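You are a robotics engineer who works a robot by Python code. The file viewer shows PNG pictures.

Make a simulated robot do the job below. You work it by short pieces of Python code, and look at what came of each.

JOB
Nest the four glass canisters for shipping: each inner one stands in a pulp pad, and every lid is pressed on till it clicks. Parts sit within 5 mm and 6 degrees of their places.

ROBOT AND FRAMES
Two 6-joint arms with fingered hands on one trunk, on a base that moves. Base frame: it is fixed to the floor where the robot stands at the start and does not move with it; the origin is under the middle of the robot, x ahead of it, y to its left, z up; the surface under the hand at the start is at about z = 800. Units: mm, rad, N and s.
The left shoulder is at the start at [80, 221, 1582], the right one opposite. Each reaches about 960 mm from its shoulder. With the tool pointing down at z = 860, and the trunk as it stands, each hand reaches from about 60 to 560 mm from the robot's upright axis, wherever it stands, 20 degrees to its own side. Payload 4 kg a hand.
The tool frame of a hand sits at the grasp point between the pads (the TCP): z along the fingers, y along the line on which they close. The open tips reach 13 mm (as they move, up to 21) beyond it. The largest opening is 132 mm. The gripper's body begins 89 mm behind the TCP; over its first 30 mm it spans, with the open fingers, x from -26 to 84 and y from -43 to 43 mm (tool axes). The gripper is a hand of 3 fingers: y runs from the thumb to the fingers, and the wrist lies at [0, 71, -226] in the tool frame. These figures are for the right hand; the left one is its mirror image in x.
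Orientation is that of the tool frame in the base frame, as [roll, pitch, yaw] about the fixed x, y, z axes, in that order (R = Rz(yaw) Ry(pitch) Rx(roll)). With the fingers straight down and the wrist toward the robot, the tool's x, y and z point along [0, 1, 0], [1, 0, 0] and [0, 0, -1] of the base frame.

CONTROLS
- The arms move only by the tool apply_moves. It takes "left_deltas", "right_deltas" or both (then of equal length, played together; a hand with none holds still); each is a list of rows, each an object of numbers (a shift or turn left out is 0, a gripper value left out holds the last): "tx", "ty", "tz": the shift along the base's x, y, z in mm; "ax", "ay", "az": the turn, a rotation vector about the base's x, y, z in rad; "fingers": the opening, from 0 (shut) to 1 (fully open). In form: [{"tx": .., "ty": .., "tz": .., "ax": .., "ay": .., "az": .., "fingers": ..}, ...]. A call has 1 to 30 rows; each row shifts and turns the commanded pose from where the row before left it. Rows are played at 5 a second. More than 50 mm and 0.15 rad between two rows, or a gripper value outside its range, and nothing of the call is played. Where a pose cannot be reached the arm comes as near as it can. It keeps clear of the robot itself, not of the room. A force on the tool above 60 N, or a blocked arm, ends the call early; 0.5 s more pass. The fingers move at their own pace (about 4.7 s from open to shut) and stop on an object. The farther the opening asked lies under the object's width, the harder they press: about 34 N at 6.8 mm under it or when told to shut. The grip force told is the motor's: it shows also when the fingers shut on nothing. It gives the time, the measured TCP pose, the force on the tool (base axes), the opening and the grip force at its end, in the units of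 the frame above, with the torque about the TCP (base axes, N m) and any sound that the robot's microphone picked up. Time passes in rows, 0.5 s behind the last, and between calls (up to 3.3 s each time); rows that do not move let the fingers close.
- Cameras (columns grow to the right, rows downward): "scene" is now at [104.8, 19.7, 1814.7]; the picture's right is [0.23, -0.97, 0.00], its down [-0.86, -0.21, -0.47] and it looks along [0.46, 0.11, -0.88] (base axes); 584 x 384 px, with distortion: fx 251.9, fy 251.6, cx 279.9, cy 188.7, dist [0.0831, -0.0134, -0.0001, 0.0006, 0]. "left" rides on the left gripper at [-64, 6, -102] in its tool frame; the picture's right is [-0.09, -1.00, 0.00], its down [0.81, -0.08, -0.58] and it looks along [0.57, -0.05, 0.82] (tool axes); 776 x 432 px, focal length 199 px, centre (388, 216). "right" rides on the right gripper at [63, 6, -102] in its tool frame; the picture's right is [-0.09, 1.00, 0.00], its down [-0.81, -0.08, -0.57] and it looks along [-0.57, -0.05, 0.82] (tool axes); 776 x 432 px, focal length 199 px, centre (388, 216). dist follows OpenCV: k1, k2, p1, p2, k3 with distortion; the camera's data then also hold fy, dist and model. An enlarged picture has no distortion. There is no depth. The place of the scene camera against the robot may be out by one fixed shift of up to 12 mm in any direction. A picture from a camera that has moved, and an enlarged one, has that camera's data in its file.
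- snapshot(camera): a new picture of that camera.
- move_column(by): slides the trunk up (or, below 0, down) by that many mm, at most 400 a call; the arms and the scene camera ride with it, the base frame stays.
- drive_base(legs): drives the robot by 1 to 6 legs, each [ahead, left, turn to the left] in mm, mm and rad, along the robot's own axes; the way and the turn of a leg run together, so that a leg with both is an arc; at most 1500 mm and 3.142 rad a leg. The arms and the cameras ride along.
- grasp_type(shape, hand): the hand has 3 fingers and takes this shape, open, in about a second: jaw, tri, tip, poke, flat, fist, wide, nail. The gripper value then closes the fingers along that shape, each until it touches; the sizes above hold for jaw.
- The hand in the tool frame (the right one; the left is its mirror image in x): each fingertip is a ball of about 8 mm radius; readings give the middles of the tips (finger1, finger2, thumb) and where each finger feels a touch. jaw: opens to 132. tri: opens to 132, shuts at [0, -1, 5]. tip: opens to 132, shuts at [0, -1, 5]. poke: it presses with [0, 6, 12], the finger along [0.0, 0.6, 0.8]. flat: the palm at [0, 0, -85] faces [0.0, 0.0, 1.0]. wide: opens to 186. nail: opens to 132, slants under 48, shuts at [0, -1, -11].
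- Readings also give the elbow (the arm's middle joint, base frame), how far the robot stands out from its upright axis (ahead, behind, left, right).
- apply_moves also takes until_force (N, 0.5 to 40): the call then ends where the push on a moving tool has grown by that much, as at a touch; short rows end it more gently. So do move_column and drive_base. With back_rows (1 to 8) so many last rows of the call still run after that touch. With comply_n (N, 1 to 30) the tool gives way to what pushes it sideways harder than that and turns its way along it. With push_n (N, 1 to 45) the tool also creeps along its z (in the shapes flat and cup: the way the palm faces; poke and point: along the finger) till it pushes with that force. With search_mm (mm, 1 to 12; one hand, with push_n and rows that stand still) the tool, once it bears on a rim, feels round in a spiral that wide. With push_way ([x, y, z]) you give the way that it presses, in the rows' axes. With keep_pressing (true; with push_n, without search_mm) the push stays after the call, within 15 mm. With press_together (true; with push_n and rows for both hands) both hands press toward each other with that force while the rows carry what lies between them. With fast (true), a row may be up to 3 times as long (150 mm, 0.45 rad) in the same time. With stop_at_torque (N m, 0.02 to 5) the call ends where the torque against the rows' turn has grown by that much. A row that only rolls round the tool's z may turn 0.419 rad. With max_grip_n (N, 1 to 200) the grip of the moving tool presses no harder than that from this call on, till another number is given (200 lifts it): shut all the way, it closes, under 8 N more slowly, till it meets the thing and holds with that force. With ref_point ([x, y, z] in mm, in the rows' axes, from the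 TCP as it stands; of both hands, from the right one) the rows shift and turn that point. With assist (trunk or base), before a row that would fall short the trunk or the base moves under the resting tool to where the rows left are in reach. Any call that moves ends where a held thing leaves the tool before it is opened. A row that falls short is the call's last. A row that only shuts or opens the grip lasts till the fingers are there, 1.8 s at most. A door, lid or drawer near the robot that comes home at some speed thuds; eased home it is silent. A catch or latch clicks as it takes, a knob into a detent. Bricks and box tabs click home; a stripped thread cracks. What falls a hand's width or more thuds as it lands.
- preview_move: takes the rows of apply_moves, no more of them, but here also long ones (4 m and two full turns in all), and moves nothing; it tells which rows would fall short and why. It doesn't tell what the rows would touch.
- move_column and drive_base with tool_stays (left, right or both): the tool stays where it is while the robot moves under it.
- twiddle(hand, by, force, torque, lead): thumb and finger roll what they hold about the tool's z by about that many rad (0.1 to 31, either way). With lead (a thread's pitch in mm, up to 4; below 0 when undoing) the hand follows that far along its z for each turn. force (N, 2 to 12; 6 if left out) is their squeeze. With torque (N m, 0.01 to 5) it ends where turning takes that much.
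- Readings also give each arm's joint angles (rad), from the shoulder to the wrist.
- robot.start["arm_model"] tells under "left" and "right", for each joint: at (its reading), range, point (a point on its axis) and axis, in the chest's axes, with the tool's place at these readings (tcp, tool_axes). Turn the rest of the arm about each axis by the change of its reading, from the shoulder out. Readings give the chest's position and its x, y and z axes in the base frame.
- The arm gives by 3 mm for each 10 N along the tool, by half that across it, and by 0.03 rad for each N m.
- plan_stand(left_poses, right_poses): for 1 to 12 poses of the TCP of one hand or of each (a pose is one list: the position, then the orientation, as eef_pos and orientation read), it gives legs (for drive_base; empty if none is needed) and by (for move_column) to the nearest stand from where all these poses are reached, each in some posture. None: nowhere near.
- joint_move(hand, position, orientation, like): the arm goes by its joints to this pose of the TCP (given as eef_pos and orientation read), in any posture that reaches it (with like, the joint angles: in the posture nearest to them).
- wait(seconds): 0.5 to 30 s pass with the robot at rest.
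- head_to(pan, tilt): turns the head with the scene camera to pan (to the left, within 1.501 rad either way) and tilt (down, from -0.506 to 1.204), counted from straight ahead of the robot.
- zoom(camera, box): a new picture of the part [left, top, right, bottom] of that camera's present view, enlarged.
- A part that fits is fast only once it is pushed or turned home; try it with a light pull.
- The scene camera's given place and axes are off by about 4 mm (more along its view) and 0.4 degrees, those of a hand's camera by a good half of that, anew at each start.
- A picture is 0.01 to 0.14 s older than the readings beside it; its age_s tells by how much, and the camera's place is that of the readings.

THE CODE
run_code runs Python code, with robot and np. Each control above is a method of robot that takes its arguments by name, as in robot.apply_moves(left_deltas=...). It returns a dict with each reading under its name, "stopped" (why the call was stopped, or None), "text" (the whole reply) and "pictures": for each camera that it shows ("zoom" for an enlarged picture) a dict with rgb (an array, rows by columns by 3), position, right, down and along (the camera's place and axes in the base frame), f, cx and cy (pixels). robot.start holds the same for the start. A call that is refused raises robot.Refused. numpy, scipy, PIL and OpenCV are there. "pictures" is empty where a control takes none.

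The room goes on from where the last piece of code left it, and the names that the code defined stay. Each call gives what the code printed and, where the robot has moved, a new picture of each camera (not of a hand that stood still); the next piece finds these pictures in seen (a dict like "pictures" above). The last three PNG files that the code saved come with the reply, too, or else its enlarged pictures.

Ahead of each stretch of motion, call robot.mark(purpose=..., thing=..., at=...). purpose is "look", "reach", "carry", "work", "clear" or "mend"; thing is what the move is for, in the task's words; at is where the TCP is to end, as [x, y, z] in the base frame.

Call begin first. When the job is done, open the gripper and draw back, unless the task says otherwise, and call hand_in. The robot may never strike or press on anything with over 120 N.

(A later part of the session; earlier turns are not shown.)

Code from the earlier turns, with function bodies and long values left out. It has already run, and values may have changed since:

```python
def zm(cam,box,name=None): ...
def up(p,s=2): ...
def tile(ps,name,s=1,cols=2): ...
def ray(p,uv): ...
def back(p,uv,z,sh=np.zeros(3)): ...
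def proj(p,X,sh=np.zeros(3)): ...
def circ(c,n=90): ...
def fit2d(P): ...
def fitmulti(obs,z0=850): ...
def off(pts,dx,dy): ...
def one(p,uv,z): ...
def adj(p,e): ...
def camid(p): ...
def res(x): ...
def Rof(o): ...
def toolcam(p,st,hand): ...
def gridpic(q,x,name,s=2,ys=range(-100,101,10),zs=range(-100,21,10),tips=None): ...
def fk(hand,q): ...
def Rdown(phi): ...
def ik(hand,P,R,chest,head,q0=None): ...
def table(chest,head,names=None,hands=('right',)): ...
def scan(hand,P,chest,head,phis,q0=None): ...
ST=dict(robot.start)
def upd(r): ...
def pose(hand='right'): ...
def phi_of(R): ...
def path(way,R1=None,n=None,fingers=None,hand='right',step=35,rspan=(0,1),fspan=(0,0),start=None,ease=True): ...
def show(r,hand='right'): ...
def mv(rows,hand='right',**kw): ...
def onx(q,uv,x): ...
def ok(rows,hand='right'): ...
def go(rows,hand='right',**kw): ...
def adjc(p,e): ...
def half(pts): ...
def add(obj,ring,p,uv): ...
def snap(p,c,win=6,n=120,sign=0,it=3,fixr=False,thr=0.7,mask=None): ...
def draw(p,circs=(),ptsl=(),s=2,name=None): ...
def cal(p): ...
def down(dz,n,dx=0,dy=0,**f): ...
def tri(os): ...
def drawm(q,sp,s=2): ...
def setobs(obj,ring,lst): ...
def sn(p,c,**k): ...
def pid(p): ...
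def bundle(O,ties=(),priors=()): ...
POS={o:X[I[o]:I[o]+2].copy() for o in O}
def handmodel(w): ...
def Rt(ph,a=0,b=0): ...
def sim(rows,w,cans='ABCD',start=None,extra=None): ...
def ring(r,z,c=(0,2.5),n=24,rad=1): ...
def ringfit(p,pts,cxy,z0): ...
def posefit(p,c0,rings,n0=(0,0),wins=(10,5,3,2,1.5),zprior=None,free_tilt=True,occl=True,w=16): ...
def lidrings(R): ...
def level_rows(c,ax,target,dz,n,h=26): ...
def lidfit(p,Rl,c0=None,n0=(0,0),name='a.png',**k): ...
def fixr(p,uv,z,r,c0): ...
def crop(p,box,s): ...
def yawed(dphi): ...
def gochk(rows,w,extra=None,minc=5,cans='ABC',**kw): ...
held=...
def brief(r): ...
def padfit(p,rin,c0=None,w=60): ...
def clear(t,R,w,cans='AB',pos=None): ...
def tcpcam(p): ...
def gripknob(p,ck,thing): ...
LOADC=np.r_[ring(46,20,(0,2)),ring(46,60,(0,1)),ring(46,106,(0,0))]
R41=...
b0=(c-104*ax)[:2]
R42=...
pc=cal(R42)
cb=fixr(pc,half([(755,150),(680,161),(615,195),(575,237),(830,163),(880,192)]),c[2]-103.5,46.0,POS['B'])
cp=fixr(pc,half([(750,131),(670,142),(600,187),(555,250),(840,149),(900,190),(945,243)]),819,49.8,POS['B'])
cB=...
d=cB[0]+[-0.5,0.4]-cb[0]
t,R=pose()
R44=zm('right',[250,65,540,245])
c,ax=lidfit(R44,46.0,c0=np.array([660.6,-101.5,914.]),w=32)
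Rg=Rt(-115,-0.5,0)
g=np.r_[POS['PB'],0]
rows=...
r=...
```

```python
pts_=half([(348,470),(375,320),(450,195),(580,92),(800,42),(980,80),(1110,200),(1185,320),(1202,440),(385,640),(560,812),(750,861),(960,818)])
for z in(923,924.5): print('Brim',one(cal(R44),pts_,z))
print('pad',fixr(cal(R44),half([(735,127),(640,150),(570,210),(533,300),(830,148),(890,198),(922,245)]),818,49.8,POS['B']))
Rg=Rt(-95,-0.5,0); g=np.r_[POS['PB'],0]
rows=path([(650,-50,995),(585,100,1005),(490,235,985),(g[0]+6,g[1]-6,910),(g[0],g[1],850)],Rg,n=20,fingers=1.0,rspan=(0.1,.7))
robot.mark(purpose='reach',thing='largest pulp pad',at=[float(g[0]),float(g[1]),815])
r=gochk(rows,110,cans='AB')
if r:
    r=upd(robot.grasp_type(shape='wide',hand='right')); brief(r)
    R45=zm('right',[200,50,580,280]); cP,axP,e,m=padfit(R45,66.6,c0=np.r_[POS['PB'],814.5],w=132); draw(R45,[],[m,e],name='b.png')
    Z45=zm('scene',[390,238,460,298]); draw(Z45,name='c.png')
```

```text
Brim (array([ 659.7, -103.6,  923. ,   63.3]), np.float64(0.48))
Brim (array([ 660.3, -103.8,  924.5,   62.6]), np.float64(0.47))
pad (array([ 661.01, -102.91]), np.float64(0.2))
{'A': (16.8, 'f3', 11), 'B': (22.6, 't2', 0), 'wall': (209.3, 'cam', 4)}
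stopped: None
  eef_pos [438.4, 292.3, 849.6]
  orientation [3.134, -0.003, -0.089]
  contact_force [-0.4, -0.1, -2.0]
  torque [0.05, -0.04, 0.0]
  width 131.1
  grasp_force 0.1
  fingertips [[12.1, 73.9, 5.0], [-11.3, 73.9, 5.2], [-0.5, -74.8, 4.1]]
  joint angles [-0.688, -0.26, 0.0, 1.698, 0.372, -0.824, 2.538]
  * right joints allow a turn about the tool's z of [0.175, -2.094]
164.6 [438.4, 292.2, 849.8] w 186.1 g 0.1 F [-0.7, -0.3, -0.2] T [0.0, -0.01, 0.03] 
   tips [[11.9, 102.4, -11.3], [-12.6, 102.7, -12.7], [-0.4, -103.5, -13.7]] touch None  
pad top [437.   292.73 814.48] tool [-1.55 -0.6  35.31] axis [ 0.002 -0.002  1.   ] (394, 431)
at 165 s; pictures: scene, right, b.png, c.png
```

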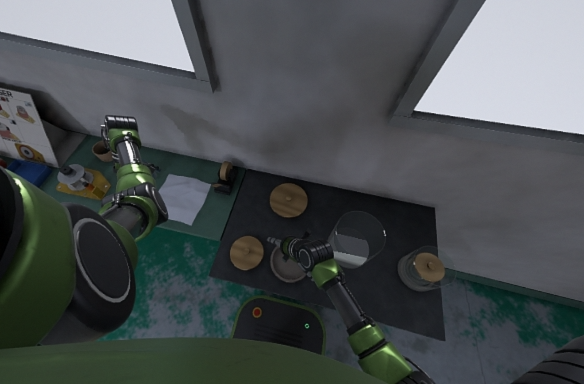

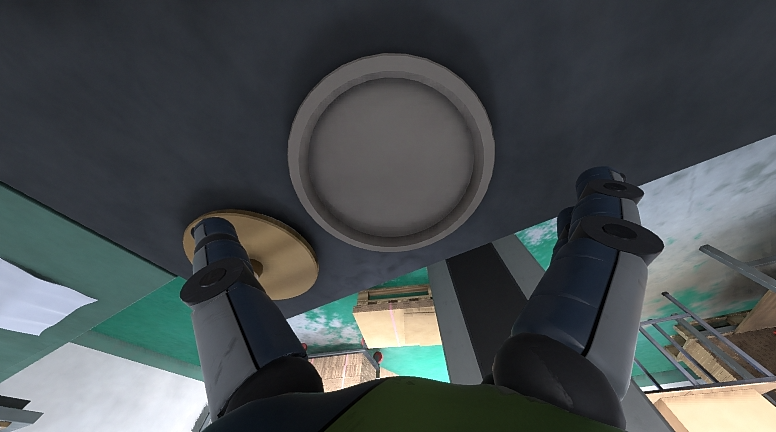

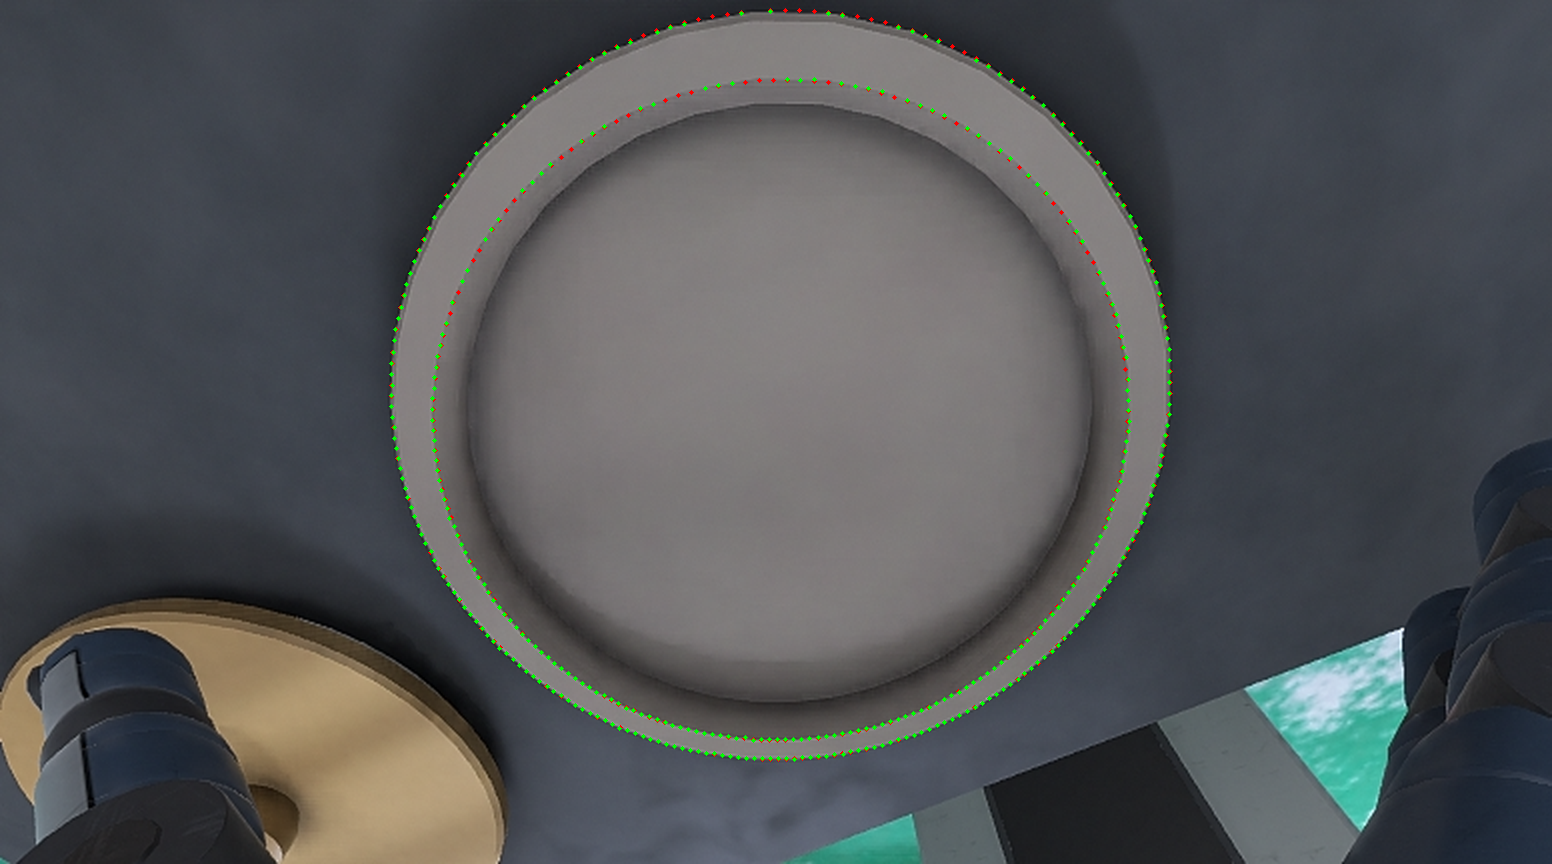

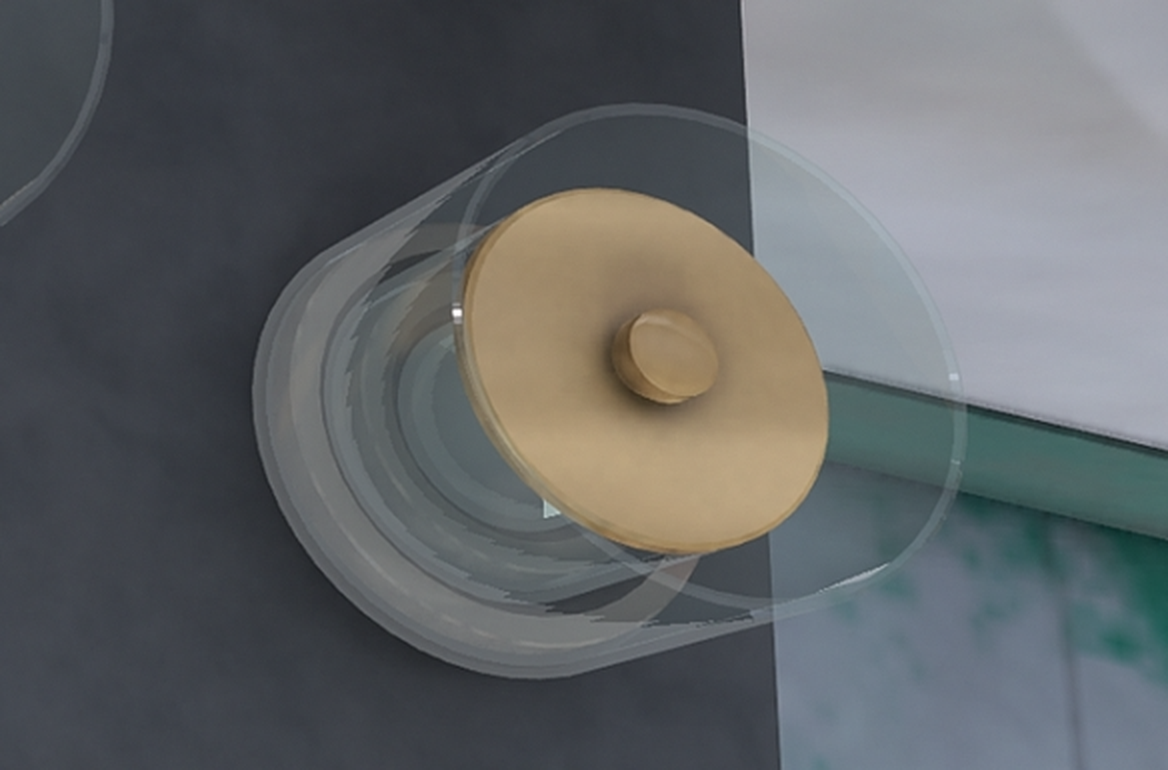

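```python
t,R=pose(); k=R.T@(cP-tcpcam(R45)); print(k); d=R@[k[0],k[1]+0.3,0]
robot.mark(purpose='reach',thing='largest pulp pad',at=[437,292.7,814])
r=go(down(-28,7,float(d[0]),float(d[1]),fingers=0.865))
tz=np.mean([np.mean([ST['right_fingertips'][0][2],ST['right_fingertips'][1][2]]),ST['right_fingertips'][2][2]])
zt=np.polyval(np.polyfit([186,ST['right_width'],132],[-12.8,tz,4.6],2),147); print('tip z at grip',zt)
R46=zm('right',[200,50,580,280]); cP,axP,e,m=padfit(R46,66.6,c0=np.r_[POS['PB'],814.5],w=132); t,R=pose(); k=R.T@(cP-tcpcam(R46)); print(k)
dz=k[2]-(zt-2.5); print(dz)
if 0<dz<14:
    r=go(down(-float(dz),3))
    r=upd(robot.apply_moves(right_deltas=[dict(fingers=0.7),dict(),dict()],max_grip_n=10)); brief(r)
    if held(r):
        robot.mark(purpose='carry',thing='largest pulp pad',at=[607,137,975])
        r=upd(robot.apply_moves(right_deltas=[dict(tz=3),dict(tz=6),dict(tz=9),dict(tz=10)])); brief(r)
        t,R=pose(); R47=zm('right',[180,50,600,310]); c,ax,e,m=padfit(R47,66.6,c0=tcpcam(R47)+R@[0,0,zt-2.5],w=132); draw(R47,[],[m,e],name='a.png');
```

```text
[-0.7299 -0.3726 35.4983]
stopped: None
  eef_pos [435.8, 291.9, 821.8]
  orientation [3.136, -0.003, -0.09]
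  contact_force [-0.8, 0.1, 0.2]
  torque [0.02, -0.02, 0.01]
  width 163.5
  grasp_force 0.0
  fingertips [[11.4, 88.2, -3.8], [-12.4, 87.2, -3.7], [-0.2, -89.4, -5.3]]
  joint angles [-0.695, -0.241, 0.0, 1.597, 0.396, -0.749, 2.503]
  * right joints allow a turn about the tool's z of [0.175, -2.443]
tip z at grip 0.6126984126983999
pad top [437.22 291.91 813.97] tool [ 1.39 -0.18  7.83] axis [ 0.004 -0.002  1.   ] (349, 399)
[1.2358 0.4349 8.0149]
9.90224445612913
stopped: None
  eef_pos [436.6, 290.9, 810.7]
  orientation [3.136, -0.003, -0.09]
  contact_force [-0.1, 0.8, 0.0]
  torque [-0.02, 0.03, -0.02]
  width 163.5
  grasp_force 0.0
  fingertips [[11.4, 88.2, -3.8], [-12.4, 87.2, -3.7], [-0.2, -89.4, -5.3]]
  joint angles [-0.689, -0.234, 0.0, 1.559, 0.415, -0.719, 2.478]
  * right joints allow a turn about the tool's z of [0.175, -5.76]
169.3 [437.4, 291.2, 812.7] w 143.6 g 9.7 F [0.03, -0.03, 1.42] T [0.03, -0.03, 0.0] 
   tips [[12.6, 80.8, 2.4], [-12.5, 80.4, 1.9], [0.3, -82.0, -0.3]] touch [[10.3, 74.1, -2.5], [-11.2, 72.5, -2.1], [-0.4, -73.7, -2.5]]  
170.6 [436.9, 291.0, 840.2] w 143.7 g 9.7 F [-0.3, -0.2, -1.0] T [0.0, 0.01, 0.02] 
   tips [[12.6, 80.8, 2.4], [-12.5, 80.4, 1.9], [0.3, -82.0, -0.3]] touch [[10.3, 74.1, -0.7], [-11.3, 73.3, -0.5], [-1.0, -74.6, -2.2]]  
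pad top [437.09 290.93 842.87] tool [ 0.21  0.06 -2.67] axis [0.004 0.003 1.   ] (314, 355)
at 171 s; pictures: scene, right, a.png
```

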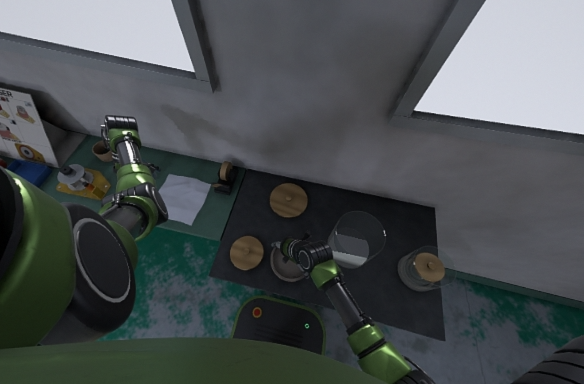

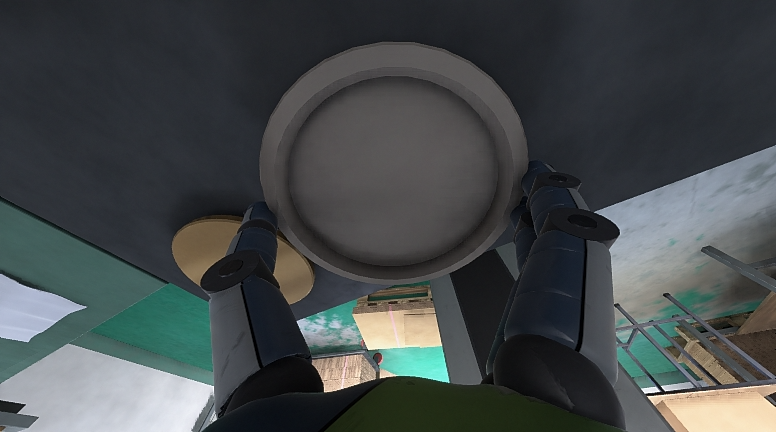

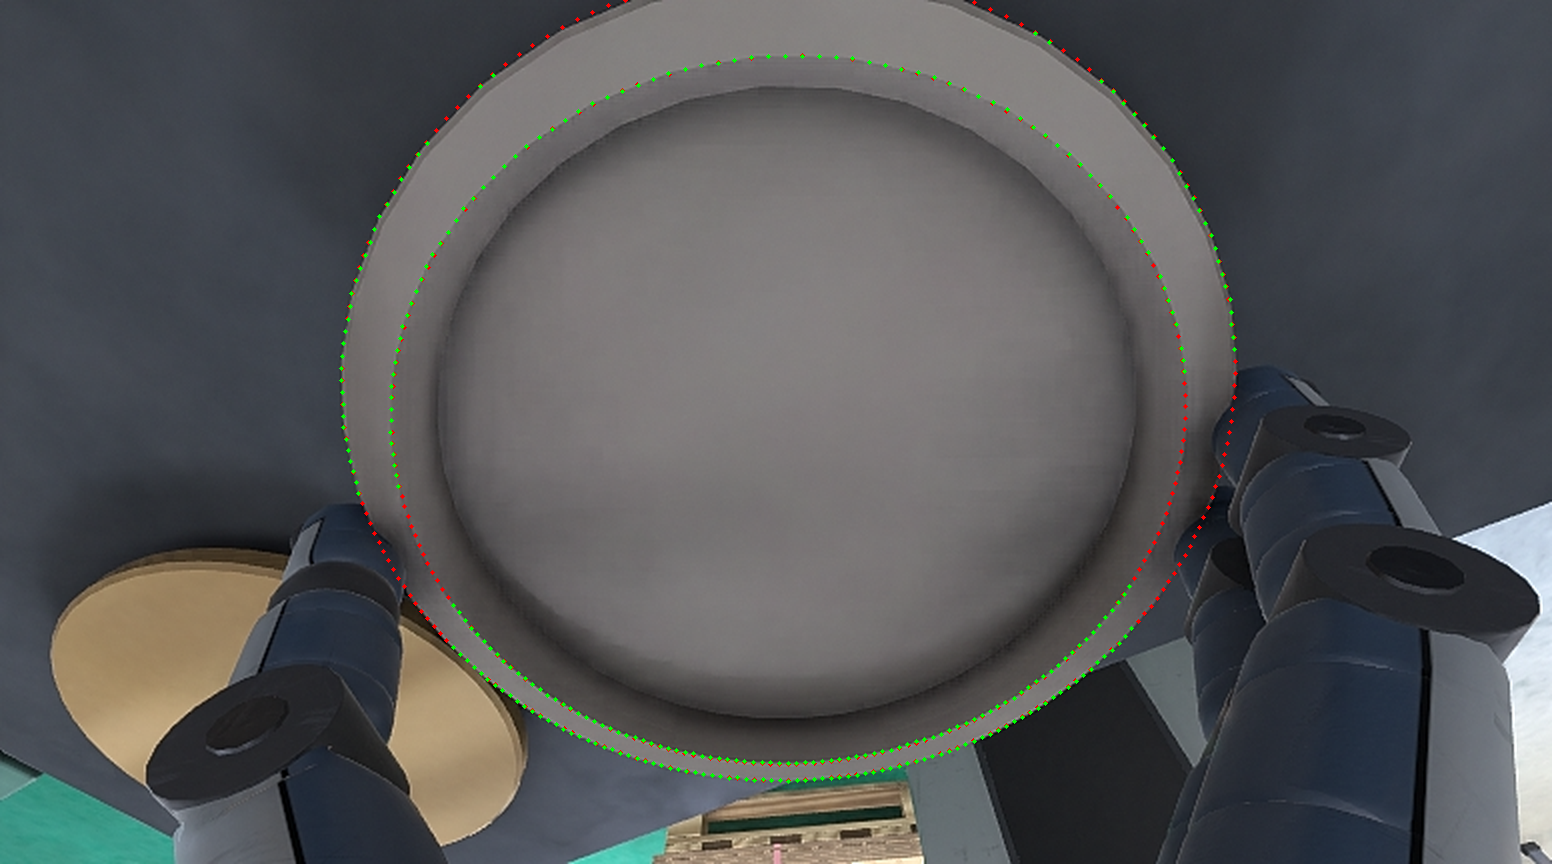

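```python
t,R=pose(); g=np.r_[POS['A'],0]+[0.7,0,0]
ex=np.r_[ring(74.7,11,(0,0)),[[12,81,2,9],[-12,81,2,9],[0,-82,0,9]]]
robot.mark(purpose='carry',thing='largest pulp pad',at=[float(g[0]),float(g[1]),976])
r=gochk(path([(t[0]+10,t[1]-9,920),(470,261,985),(535,202,1003),(585,157,1000),(g[0],g[1],990)],None,n=14),132,extra=ex,cans='AB',minc=8)
t,R=pose(); R48=zm('right',[170,15,610,305]); c,ax,e,m=padfit(R48,66.6,c0=tcpcam(R48)+R@[0,0,-2.5],w=132); draw(R48,name='a.png');
Z48=zm('scene',[318,200,408,272]); draw(cal(Z48),[(*POS['A'],965.5,79.8),(c[0],c[1],c[2]-1.5,74.7)],name='b.png');
```

```text
{'A': (10.8, 'f3', 13), 'B': (111.9, 'load', 13), 'wall': (177.1, 'cam', 13)}
stopped: None
  eef_pos [605.3, 137.8, 990.3]
  orientation [3.137, -0.003, -0.088]
  contact_force [-0.1, -0.1, -0.1]
  torque [0.03, 0.0, 0.03]
  width 143.7
  grasp_force 9.7
  fingertips [[12.6, 80.8, 2.4], [-12.5, 80.4, 1.9], [0.3, -82.0, -0.3]]
  joint angles [0.094, -0.161, 0.0, 2.021, 0.642, -1.574, 2.021]
  * right_touch [[9.9, 73.5, -1.0], [-10.6, 72.2, -1.1], [-1.3, -74.6, -2.1]]
  * right joints allow a turn about the tool's z of [0.873, -0.698]
pad top [606.08 138.11 992.38] tool [ 0.76 -0.37 -2.08] axis [ 0.01  -0.003  1.   ] (319, 355)
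at 174 s; pictures: scene, right, a.png, b.png
```

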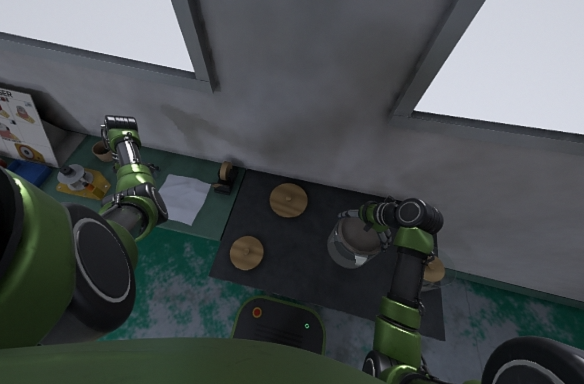

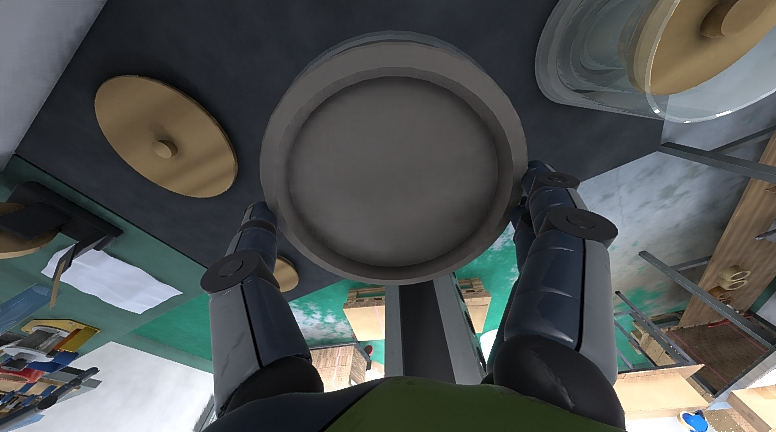

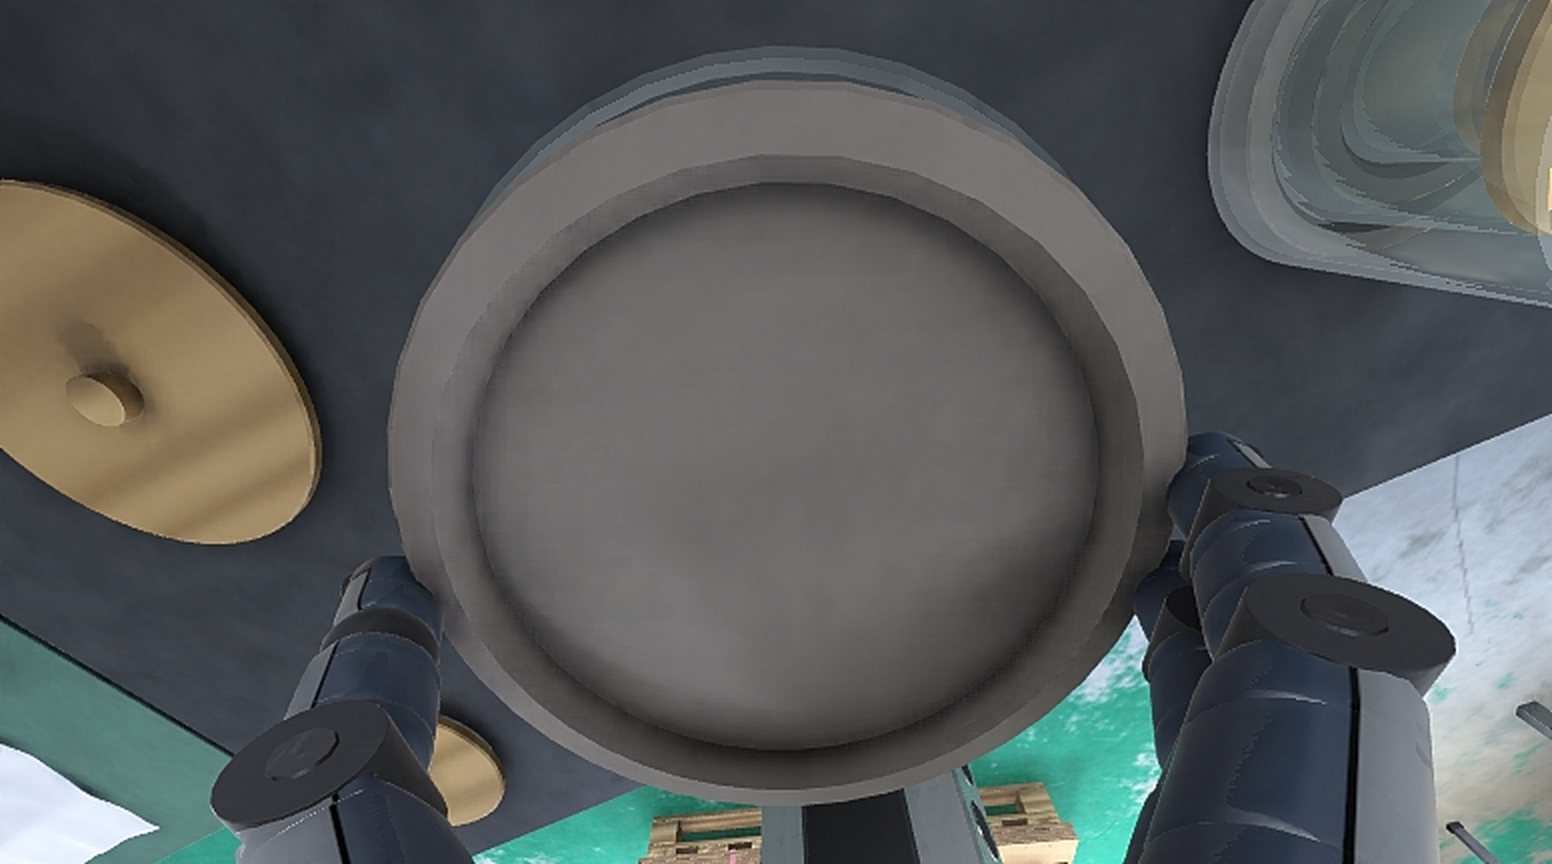

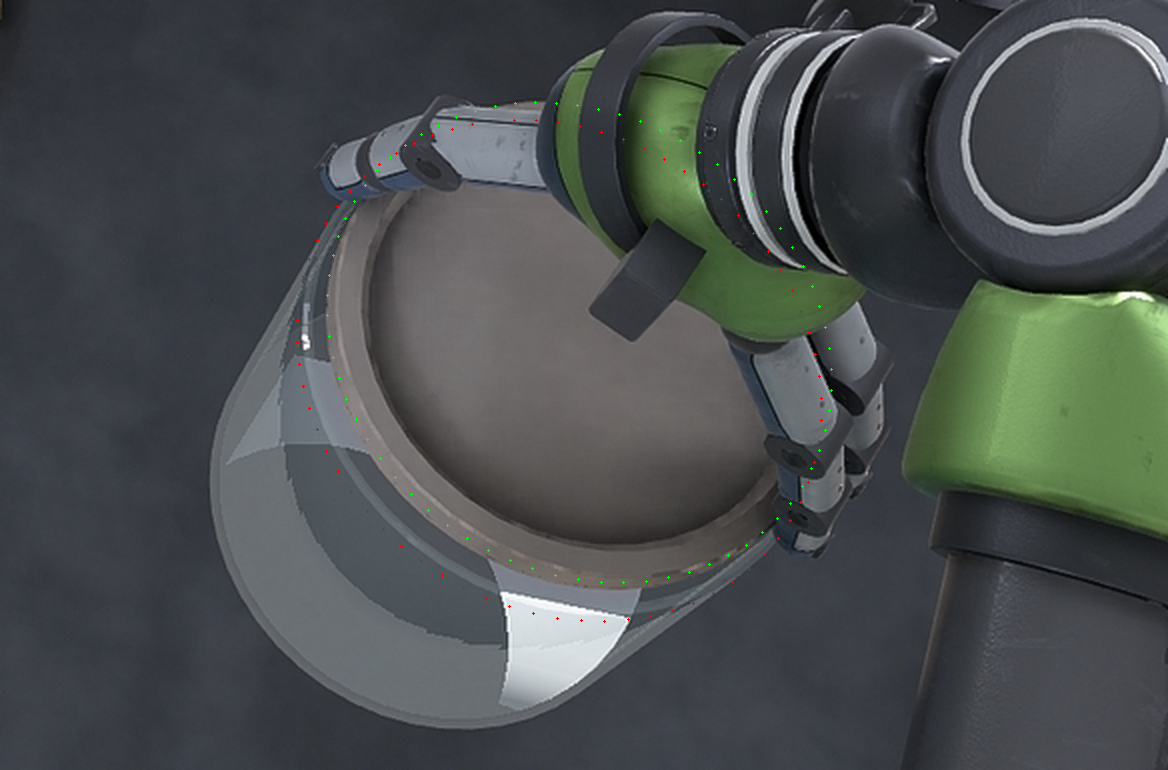

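```python
b=half([(490,197),(537,140),(610,88),(690,57),(770,45),(850,49),(930,72),(1005,115),(1060,168)])
for z in(963,965,967): print(z,one(cal(R48),b,z),fixr(cal(R48),b,z,79.7,POS['A']))
cb=fixr(cal(R48),b,965,79.7,POS['A'])[0]
if np.linalg.norm(cb-POS['A'])<3:
    robot.mark(purpose='carry',thing='largest pulp pad',at=[float(cb[0]),float(cb[1]),976])
    r=go(level_rows(c,ax,cb,-7,3,h=14)+down(-12,8),until_force=5)
    t,R=pose(); R49=zm('right',[170,15,610,305]); c,ax,e,m=padfit(R49,66.6,c0=tcpcam(R49)+R@[0,0,-2.5],w=132); draw(R49,name='a.png');
    Z49=zm('scene',[318,200,408,272]); draw(Z49,name='b.png');
```

```text
963 (array([607.9, 137.9, 963. ,  79.8]), np.float64(0.1)) (array([608.03, 137.88]), np.float64(0.1))
965 (array([608.9, 137.8, 965. ,  78.6]), np.float64(0.1)) (array([607.64, 137.95]), np.float64(0.14))
967 (array([609.8, 137.7, 967. ,  77.3]), np.float64(0.09)) (array([607.25, 138.02]), np.float64(0.23))
stopped: None
  eef_pos [607.6, 137.5, 973.6]
  orientation [3.131, -0.013, -0.088]
  contact_force [0.5, -0.1, 5.3]
  torque [-0.12, -0.01, 0.02]
  width 144.7
  grasp_force 9.8
  fingertips [[12.6, 80.8, 2.4], [-12.5, 80.4, 1.9], [0.4, -81.4, 0.6]]
  joint angles [0.089, -0.166, 0.0, 1.977, 0.634, -1.529, 1.988]
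  * right_touch [[10.2, 74.9, 1.0], [-11.0, 74.7, 0.3], [-1.3, -74.2, -0.5]]
  * right joints allow a turn about the tool's z of [0.873, -0.698]
pad top [608.12 136.97 976.88] tool [ 0.61  0.52 -3.27] axis [0.027 0.006 1.   ] (311, 353)
at 176 s; pictures: scene, right, a.png, b.png
```

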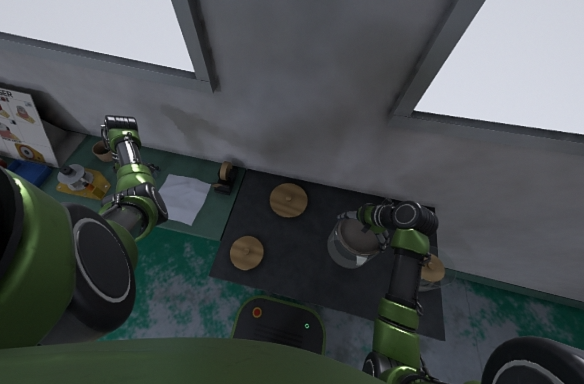

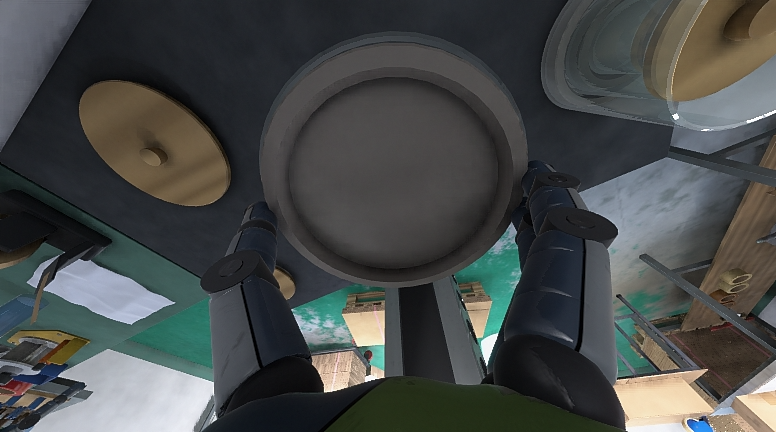

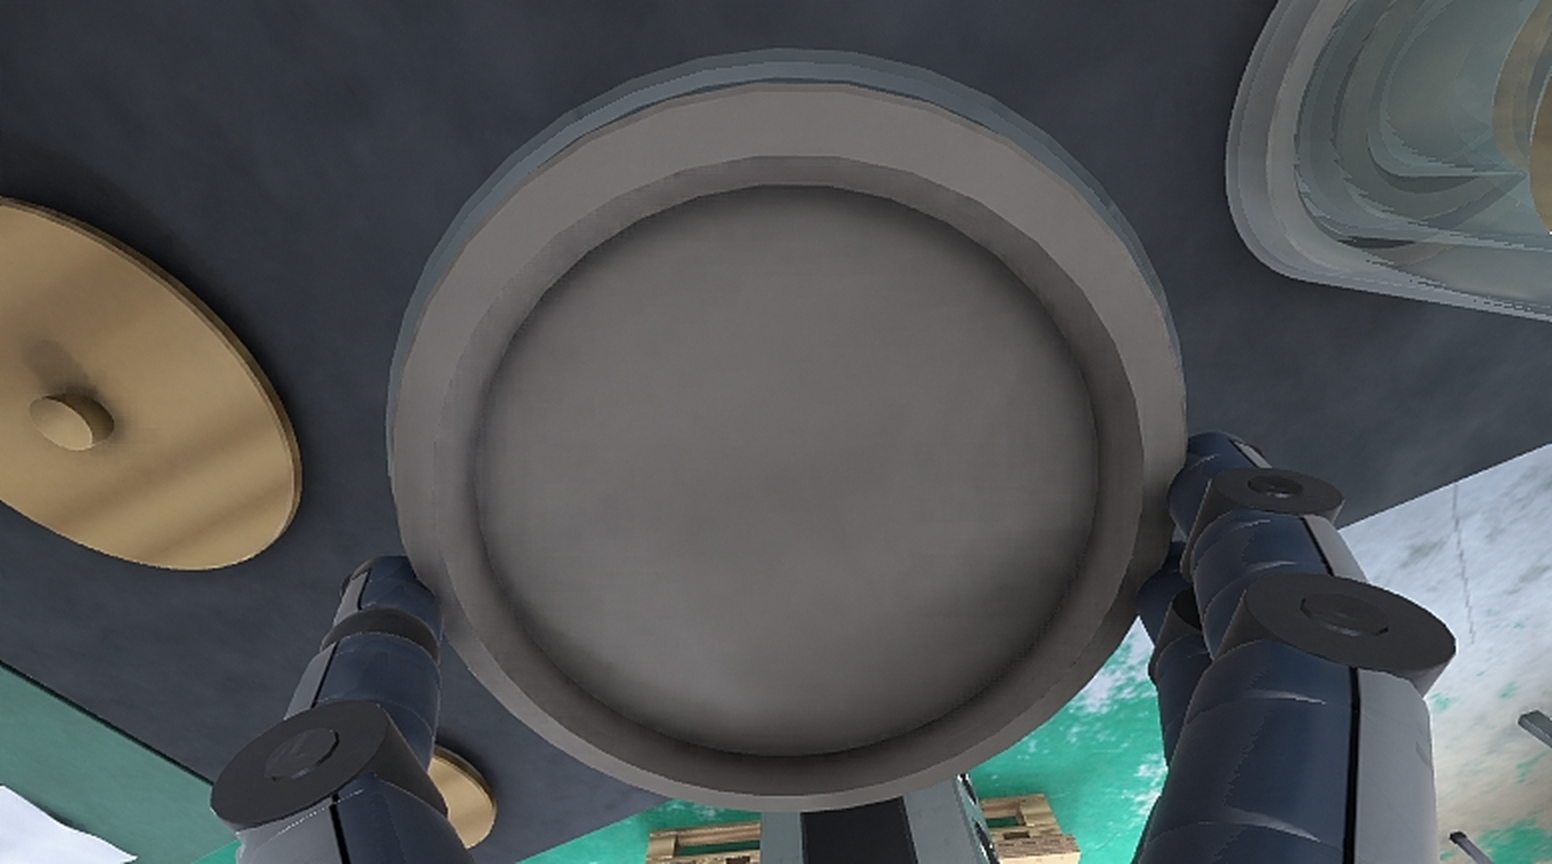

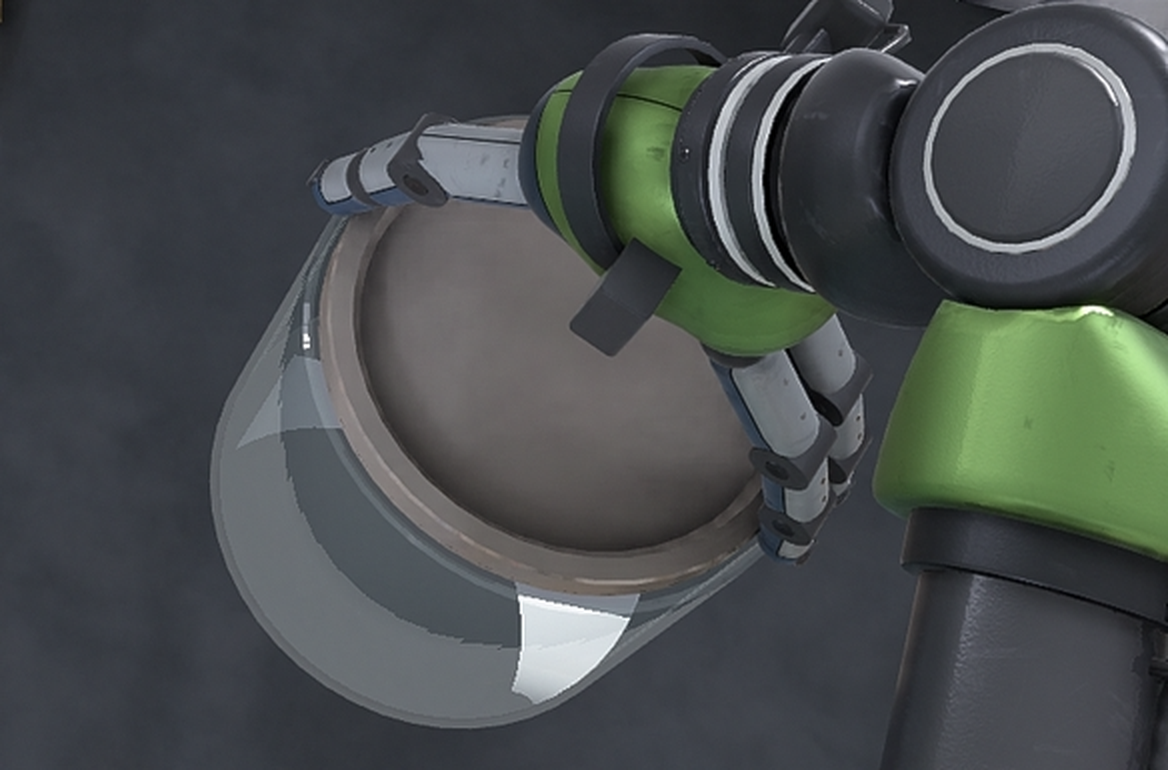

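```python
b=half([(387,420),(402,305),(450,218),(520,145),(600,91),(690,60),(780,47),(860,52),(945,77),(1025,122),(1095,187),(1150,270),(1183,380)])
print(one(cal(R49),b,964.5)); cb=one(cal(R49),b,964.5)[0][:2]
robot.mark(purpose='carry',thing='largest pulp pad',at=[float(cb[0]),float(cb[1]),974])
rows=level_rows(c,ax,cb,0,3,h=14); print(rows[0])
r=upd(robot.apply_moves(right_deltas=rows+[dict(),dict()])); brief(r)
t,R=pose(); R50=zm('right',[170,15,610,305]); c,ax,e,m=padfit(R50,66.6,c0=tcpcam(R50)+R@[0,0,-2.5],w=132); draw(R50,name='a.png');
Z50=zm('scene',[330,222,385,262]); draw(Z50,name='b.png');
```

```text
(array([606.4, 137.4, 964.5,  80.8]), np.float64(0.26))
{'tx': -0.5439746998793756, 'ty': 0.14961760980836894, 'tz': -0.0013569938131846964, 'ax': 0.0020936036994992067, 'ay': -0.00893656360832664}
177.5 [607.2, 137.9, 973.5] w 144.8 g 9.6 F [1.03, -0.56, 5.76] T [-0.29, 0.05, 0.02] 
   tips [[12.6, 80.8, 2.4], [-12.5, 80.4, 1.9], [0.4, -81.4, 0.6]] touch [[9.7, 75.6, 0.9], [-10.8, 75.7, 3.3], [-0.9, -73.6, -1.5]]  
pad top [607.25 137.49 974.43] tool [ 0.12  0.41 -0.92] axis [0.004 0.005 1.   ] (313, 353)
at 178 s; pictures: scene, a.png, b.png
```

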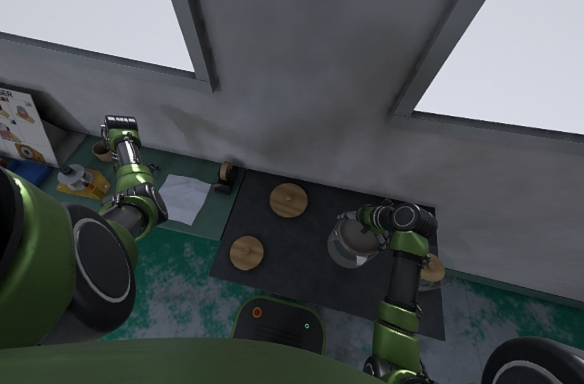

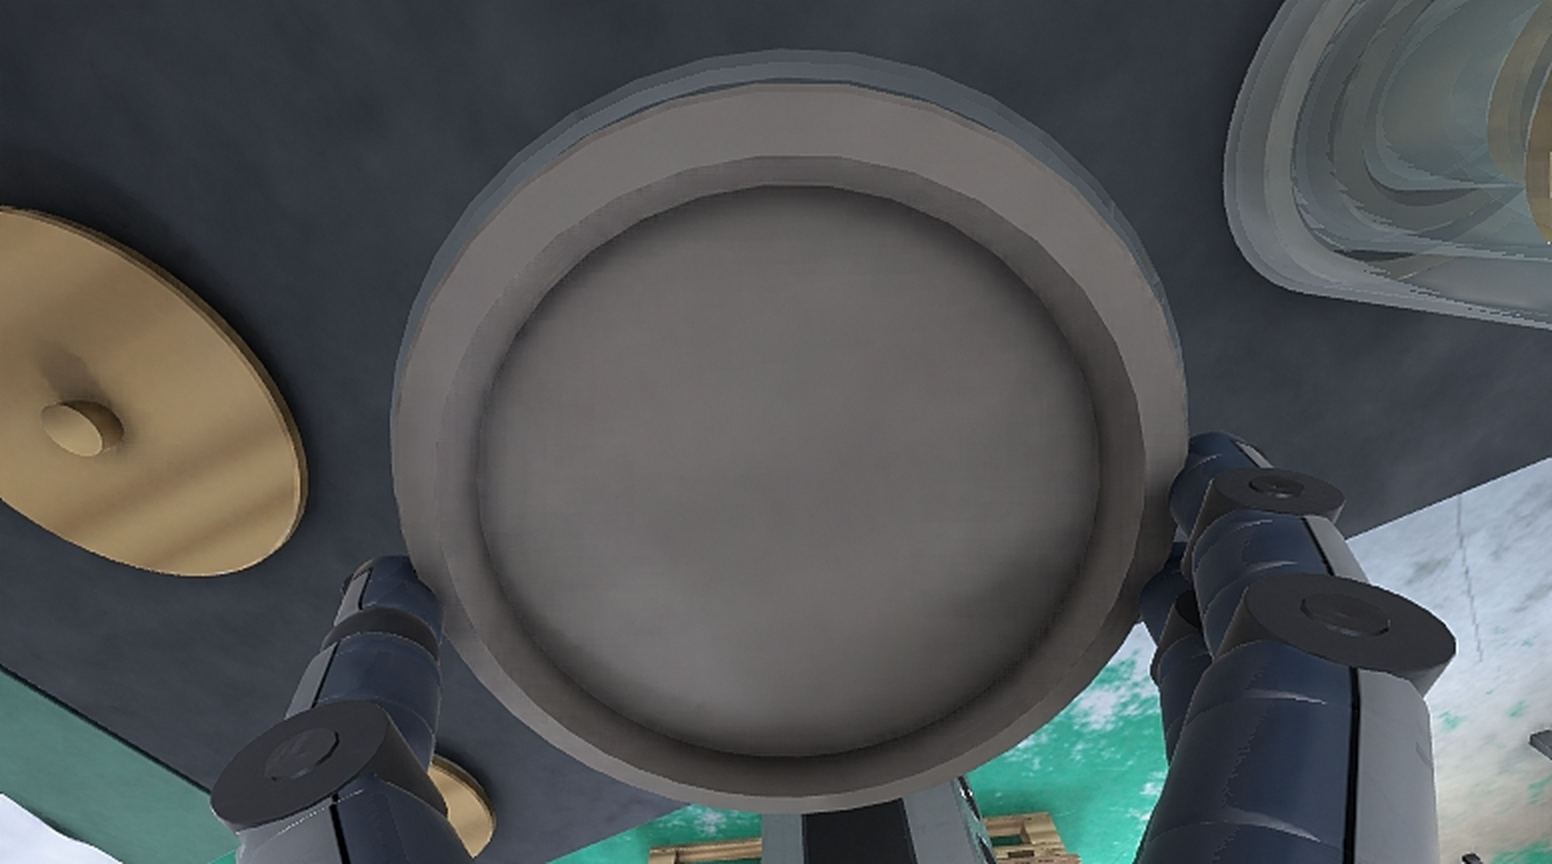

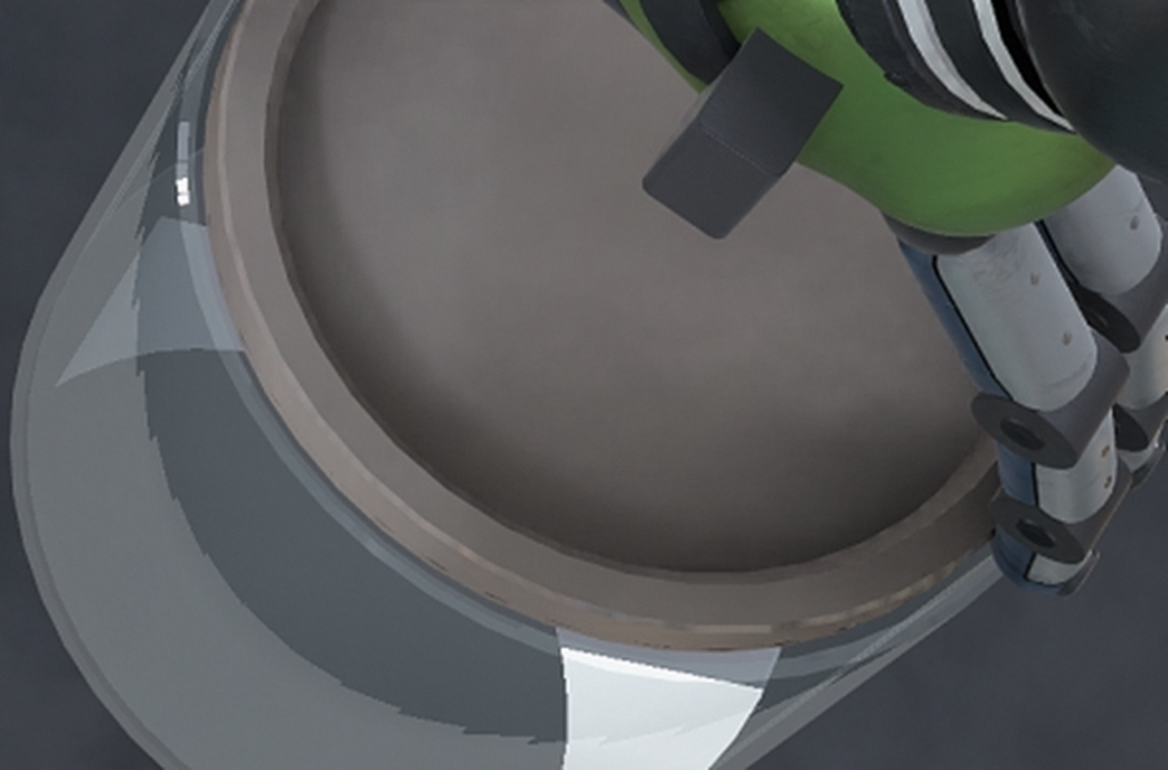

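```python
robot.mark(purpose='clear',thing='largest pulp pad',at=[607,137.9,974.5])
r=upd(robot.apply_moves(right_deltas=[dict(tz=1.0),dict(),dict(fingers=0.87),dict()])); brief(r)
R51=zm('right',[170,15,610,305]); c,ax,e,m=padfit(R51,66.6,c0=np.r_[607.2,137.6,818.5],w=132); draw(R51,[],[m,e],name='a.png');
Z51=zm('scene',[318,200,408,272]); draw(Z51,name='b.png');
```

```text
179.3 [607.0, 138.5, 971.2] w 163.5 g 0.0 F [0.45, -0.14, 2.43] T [0.01, 0.0, -0.02] 
   tips [[11.3, 89.5, -3.9], [-11.3, 89.1, -3.4], [0.0, -89.8, -6.4]] touch None thud 
pad top [607.7  135.17 818.  ] tool [ -4.83   3.16 153.13] axis [ 0.007 -0.013  1.   ] (402, 431)
at 179 s; pictures: scene, right, a.png, b.png
```

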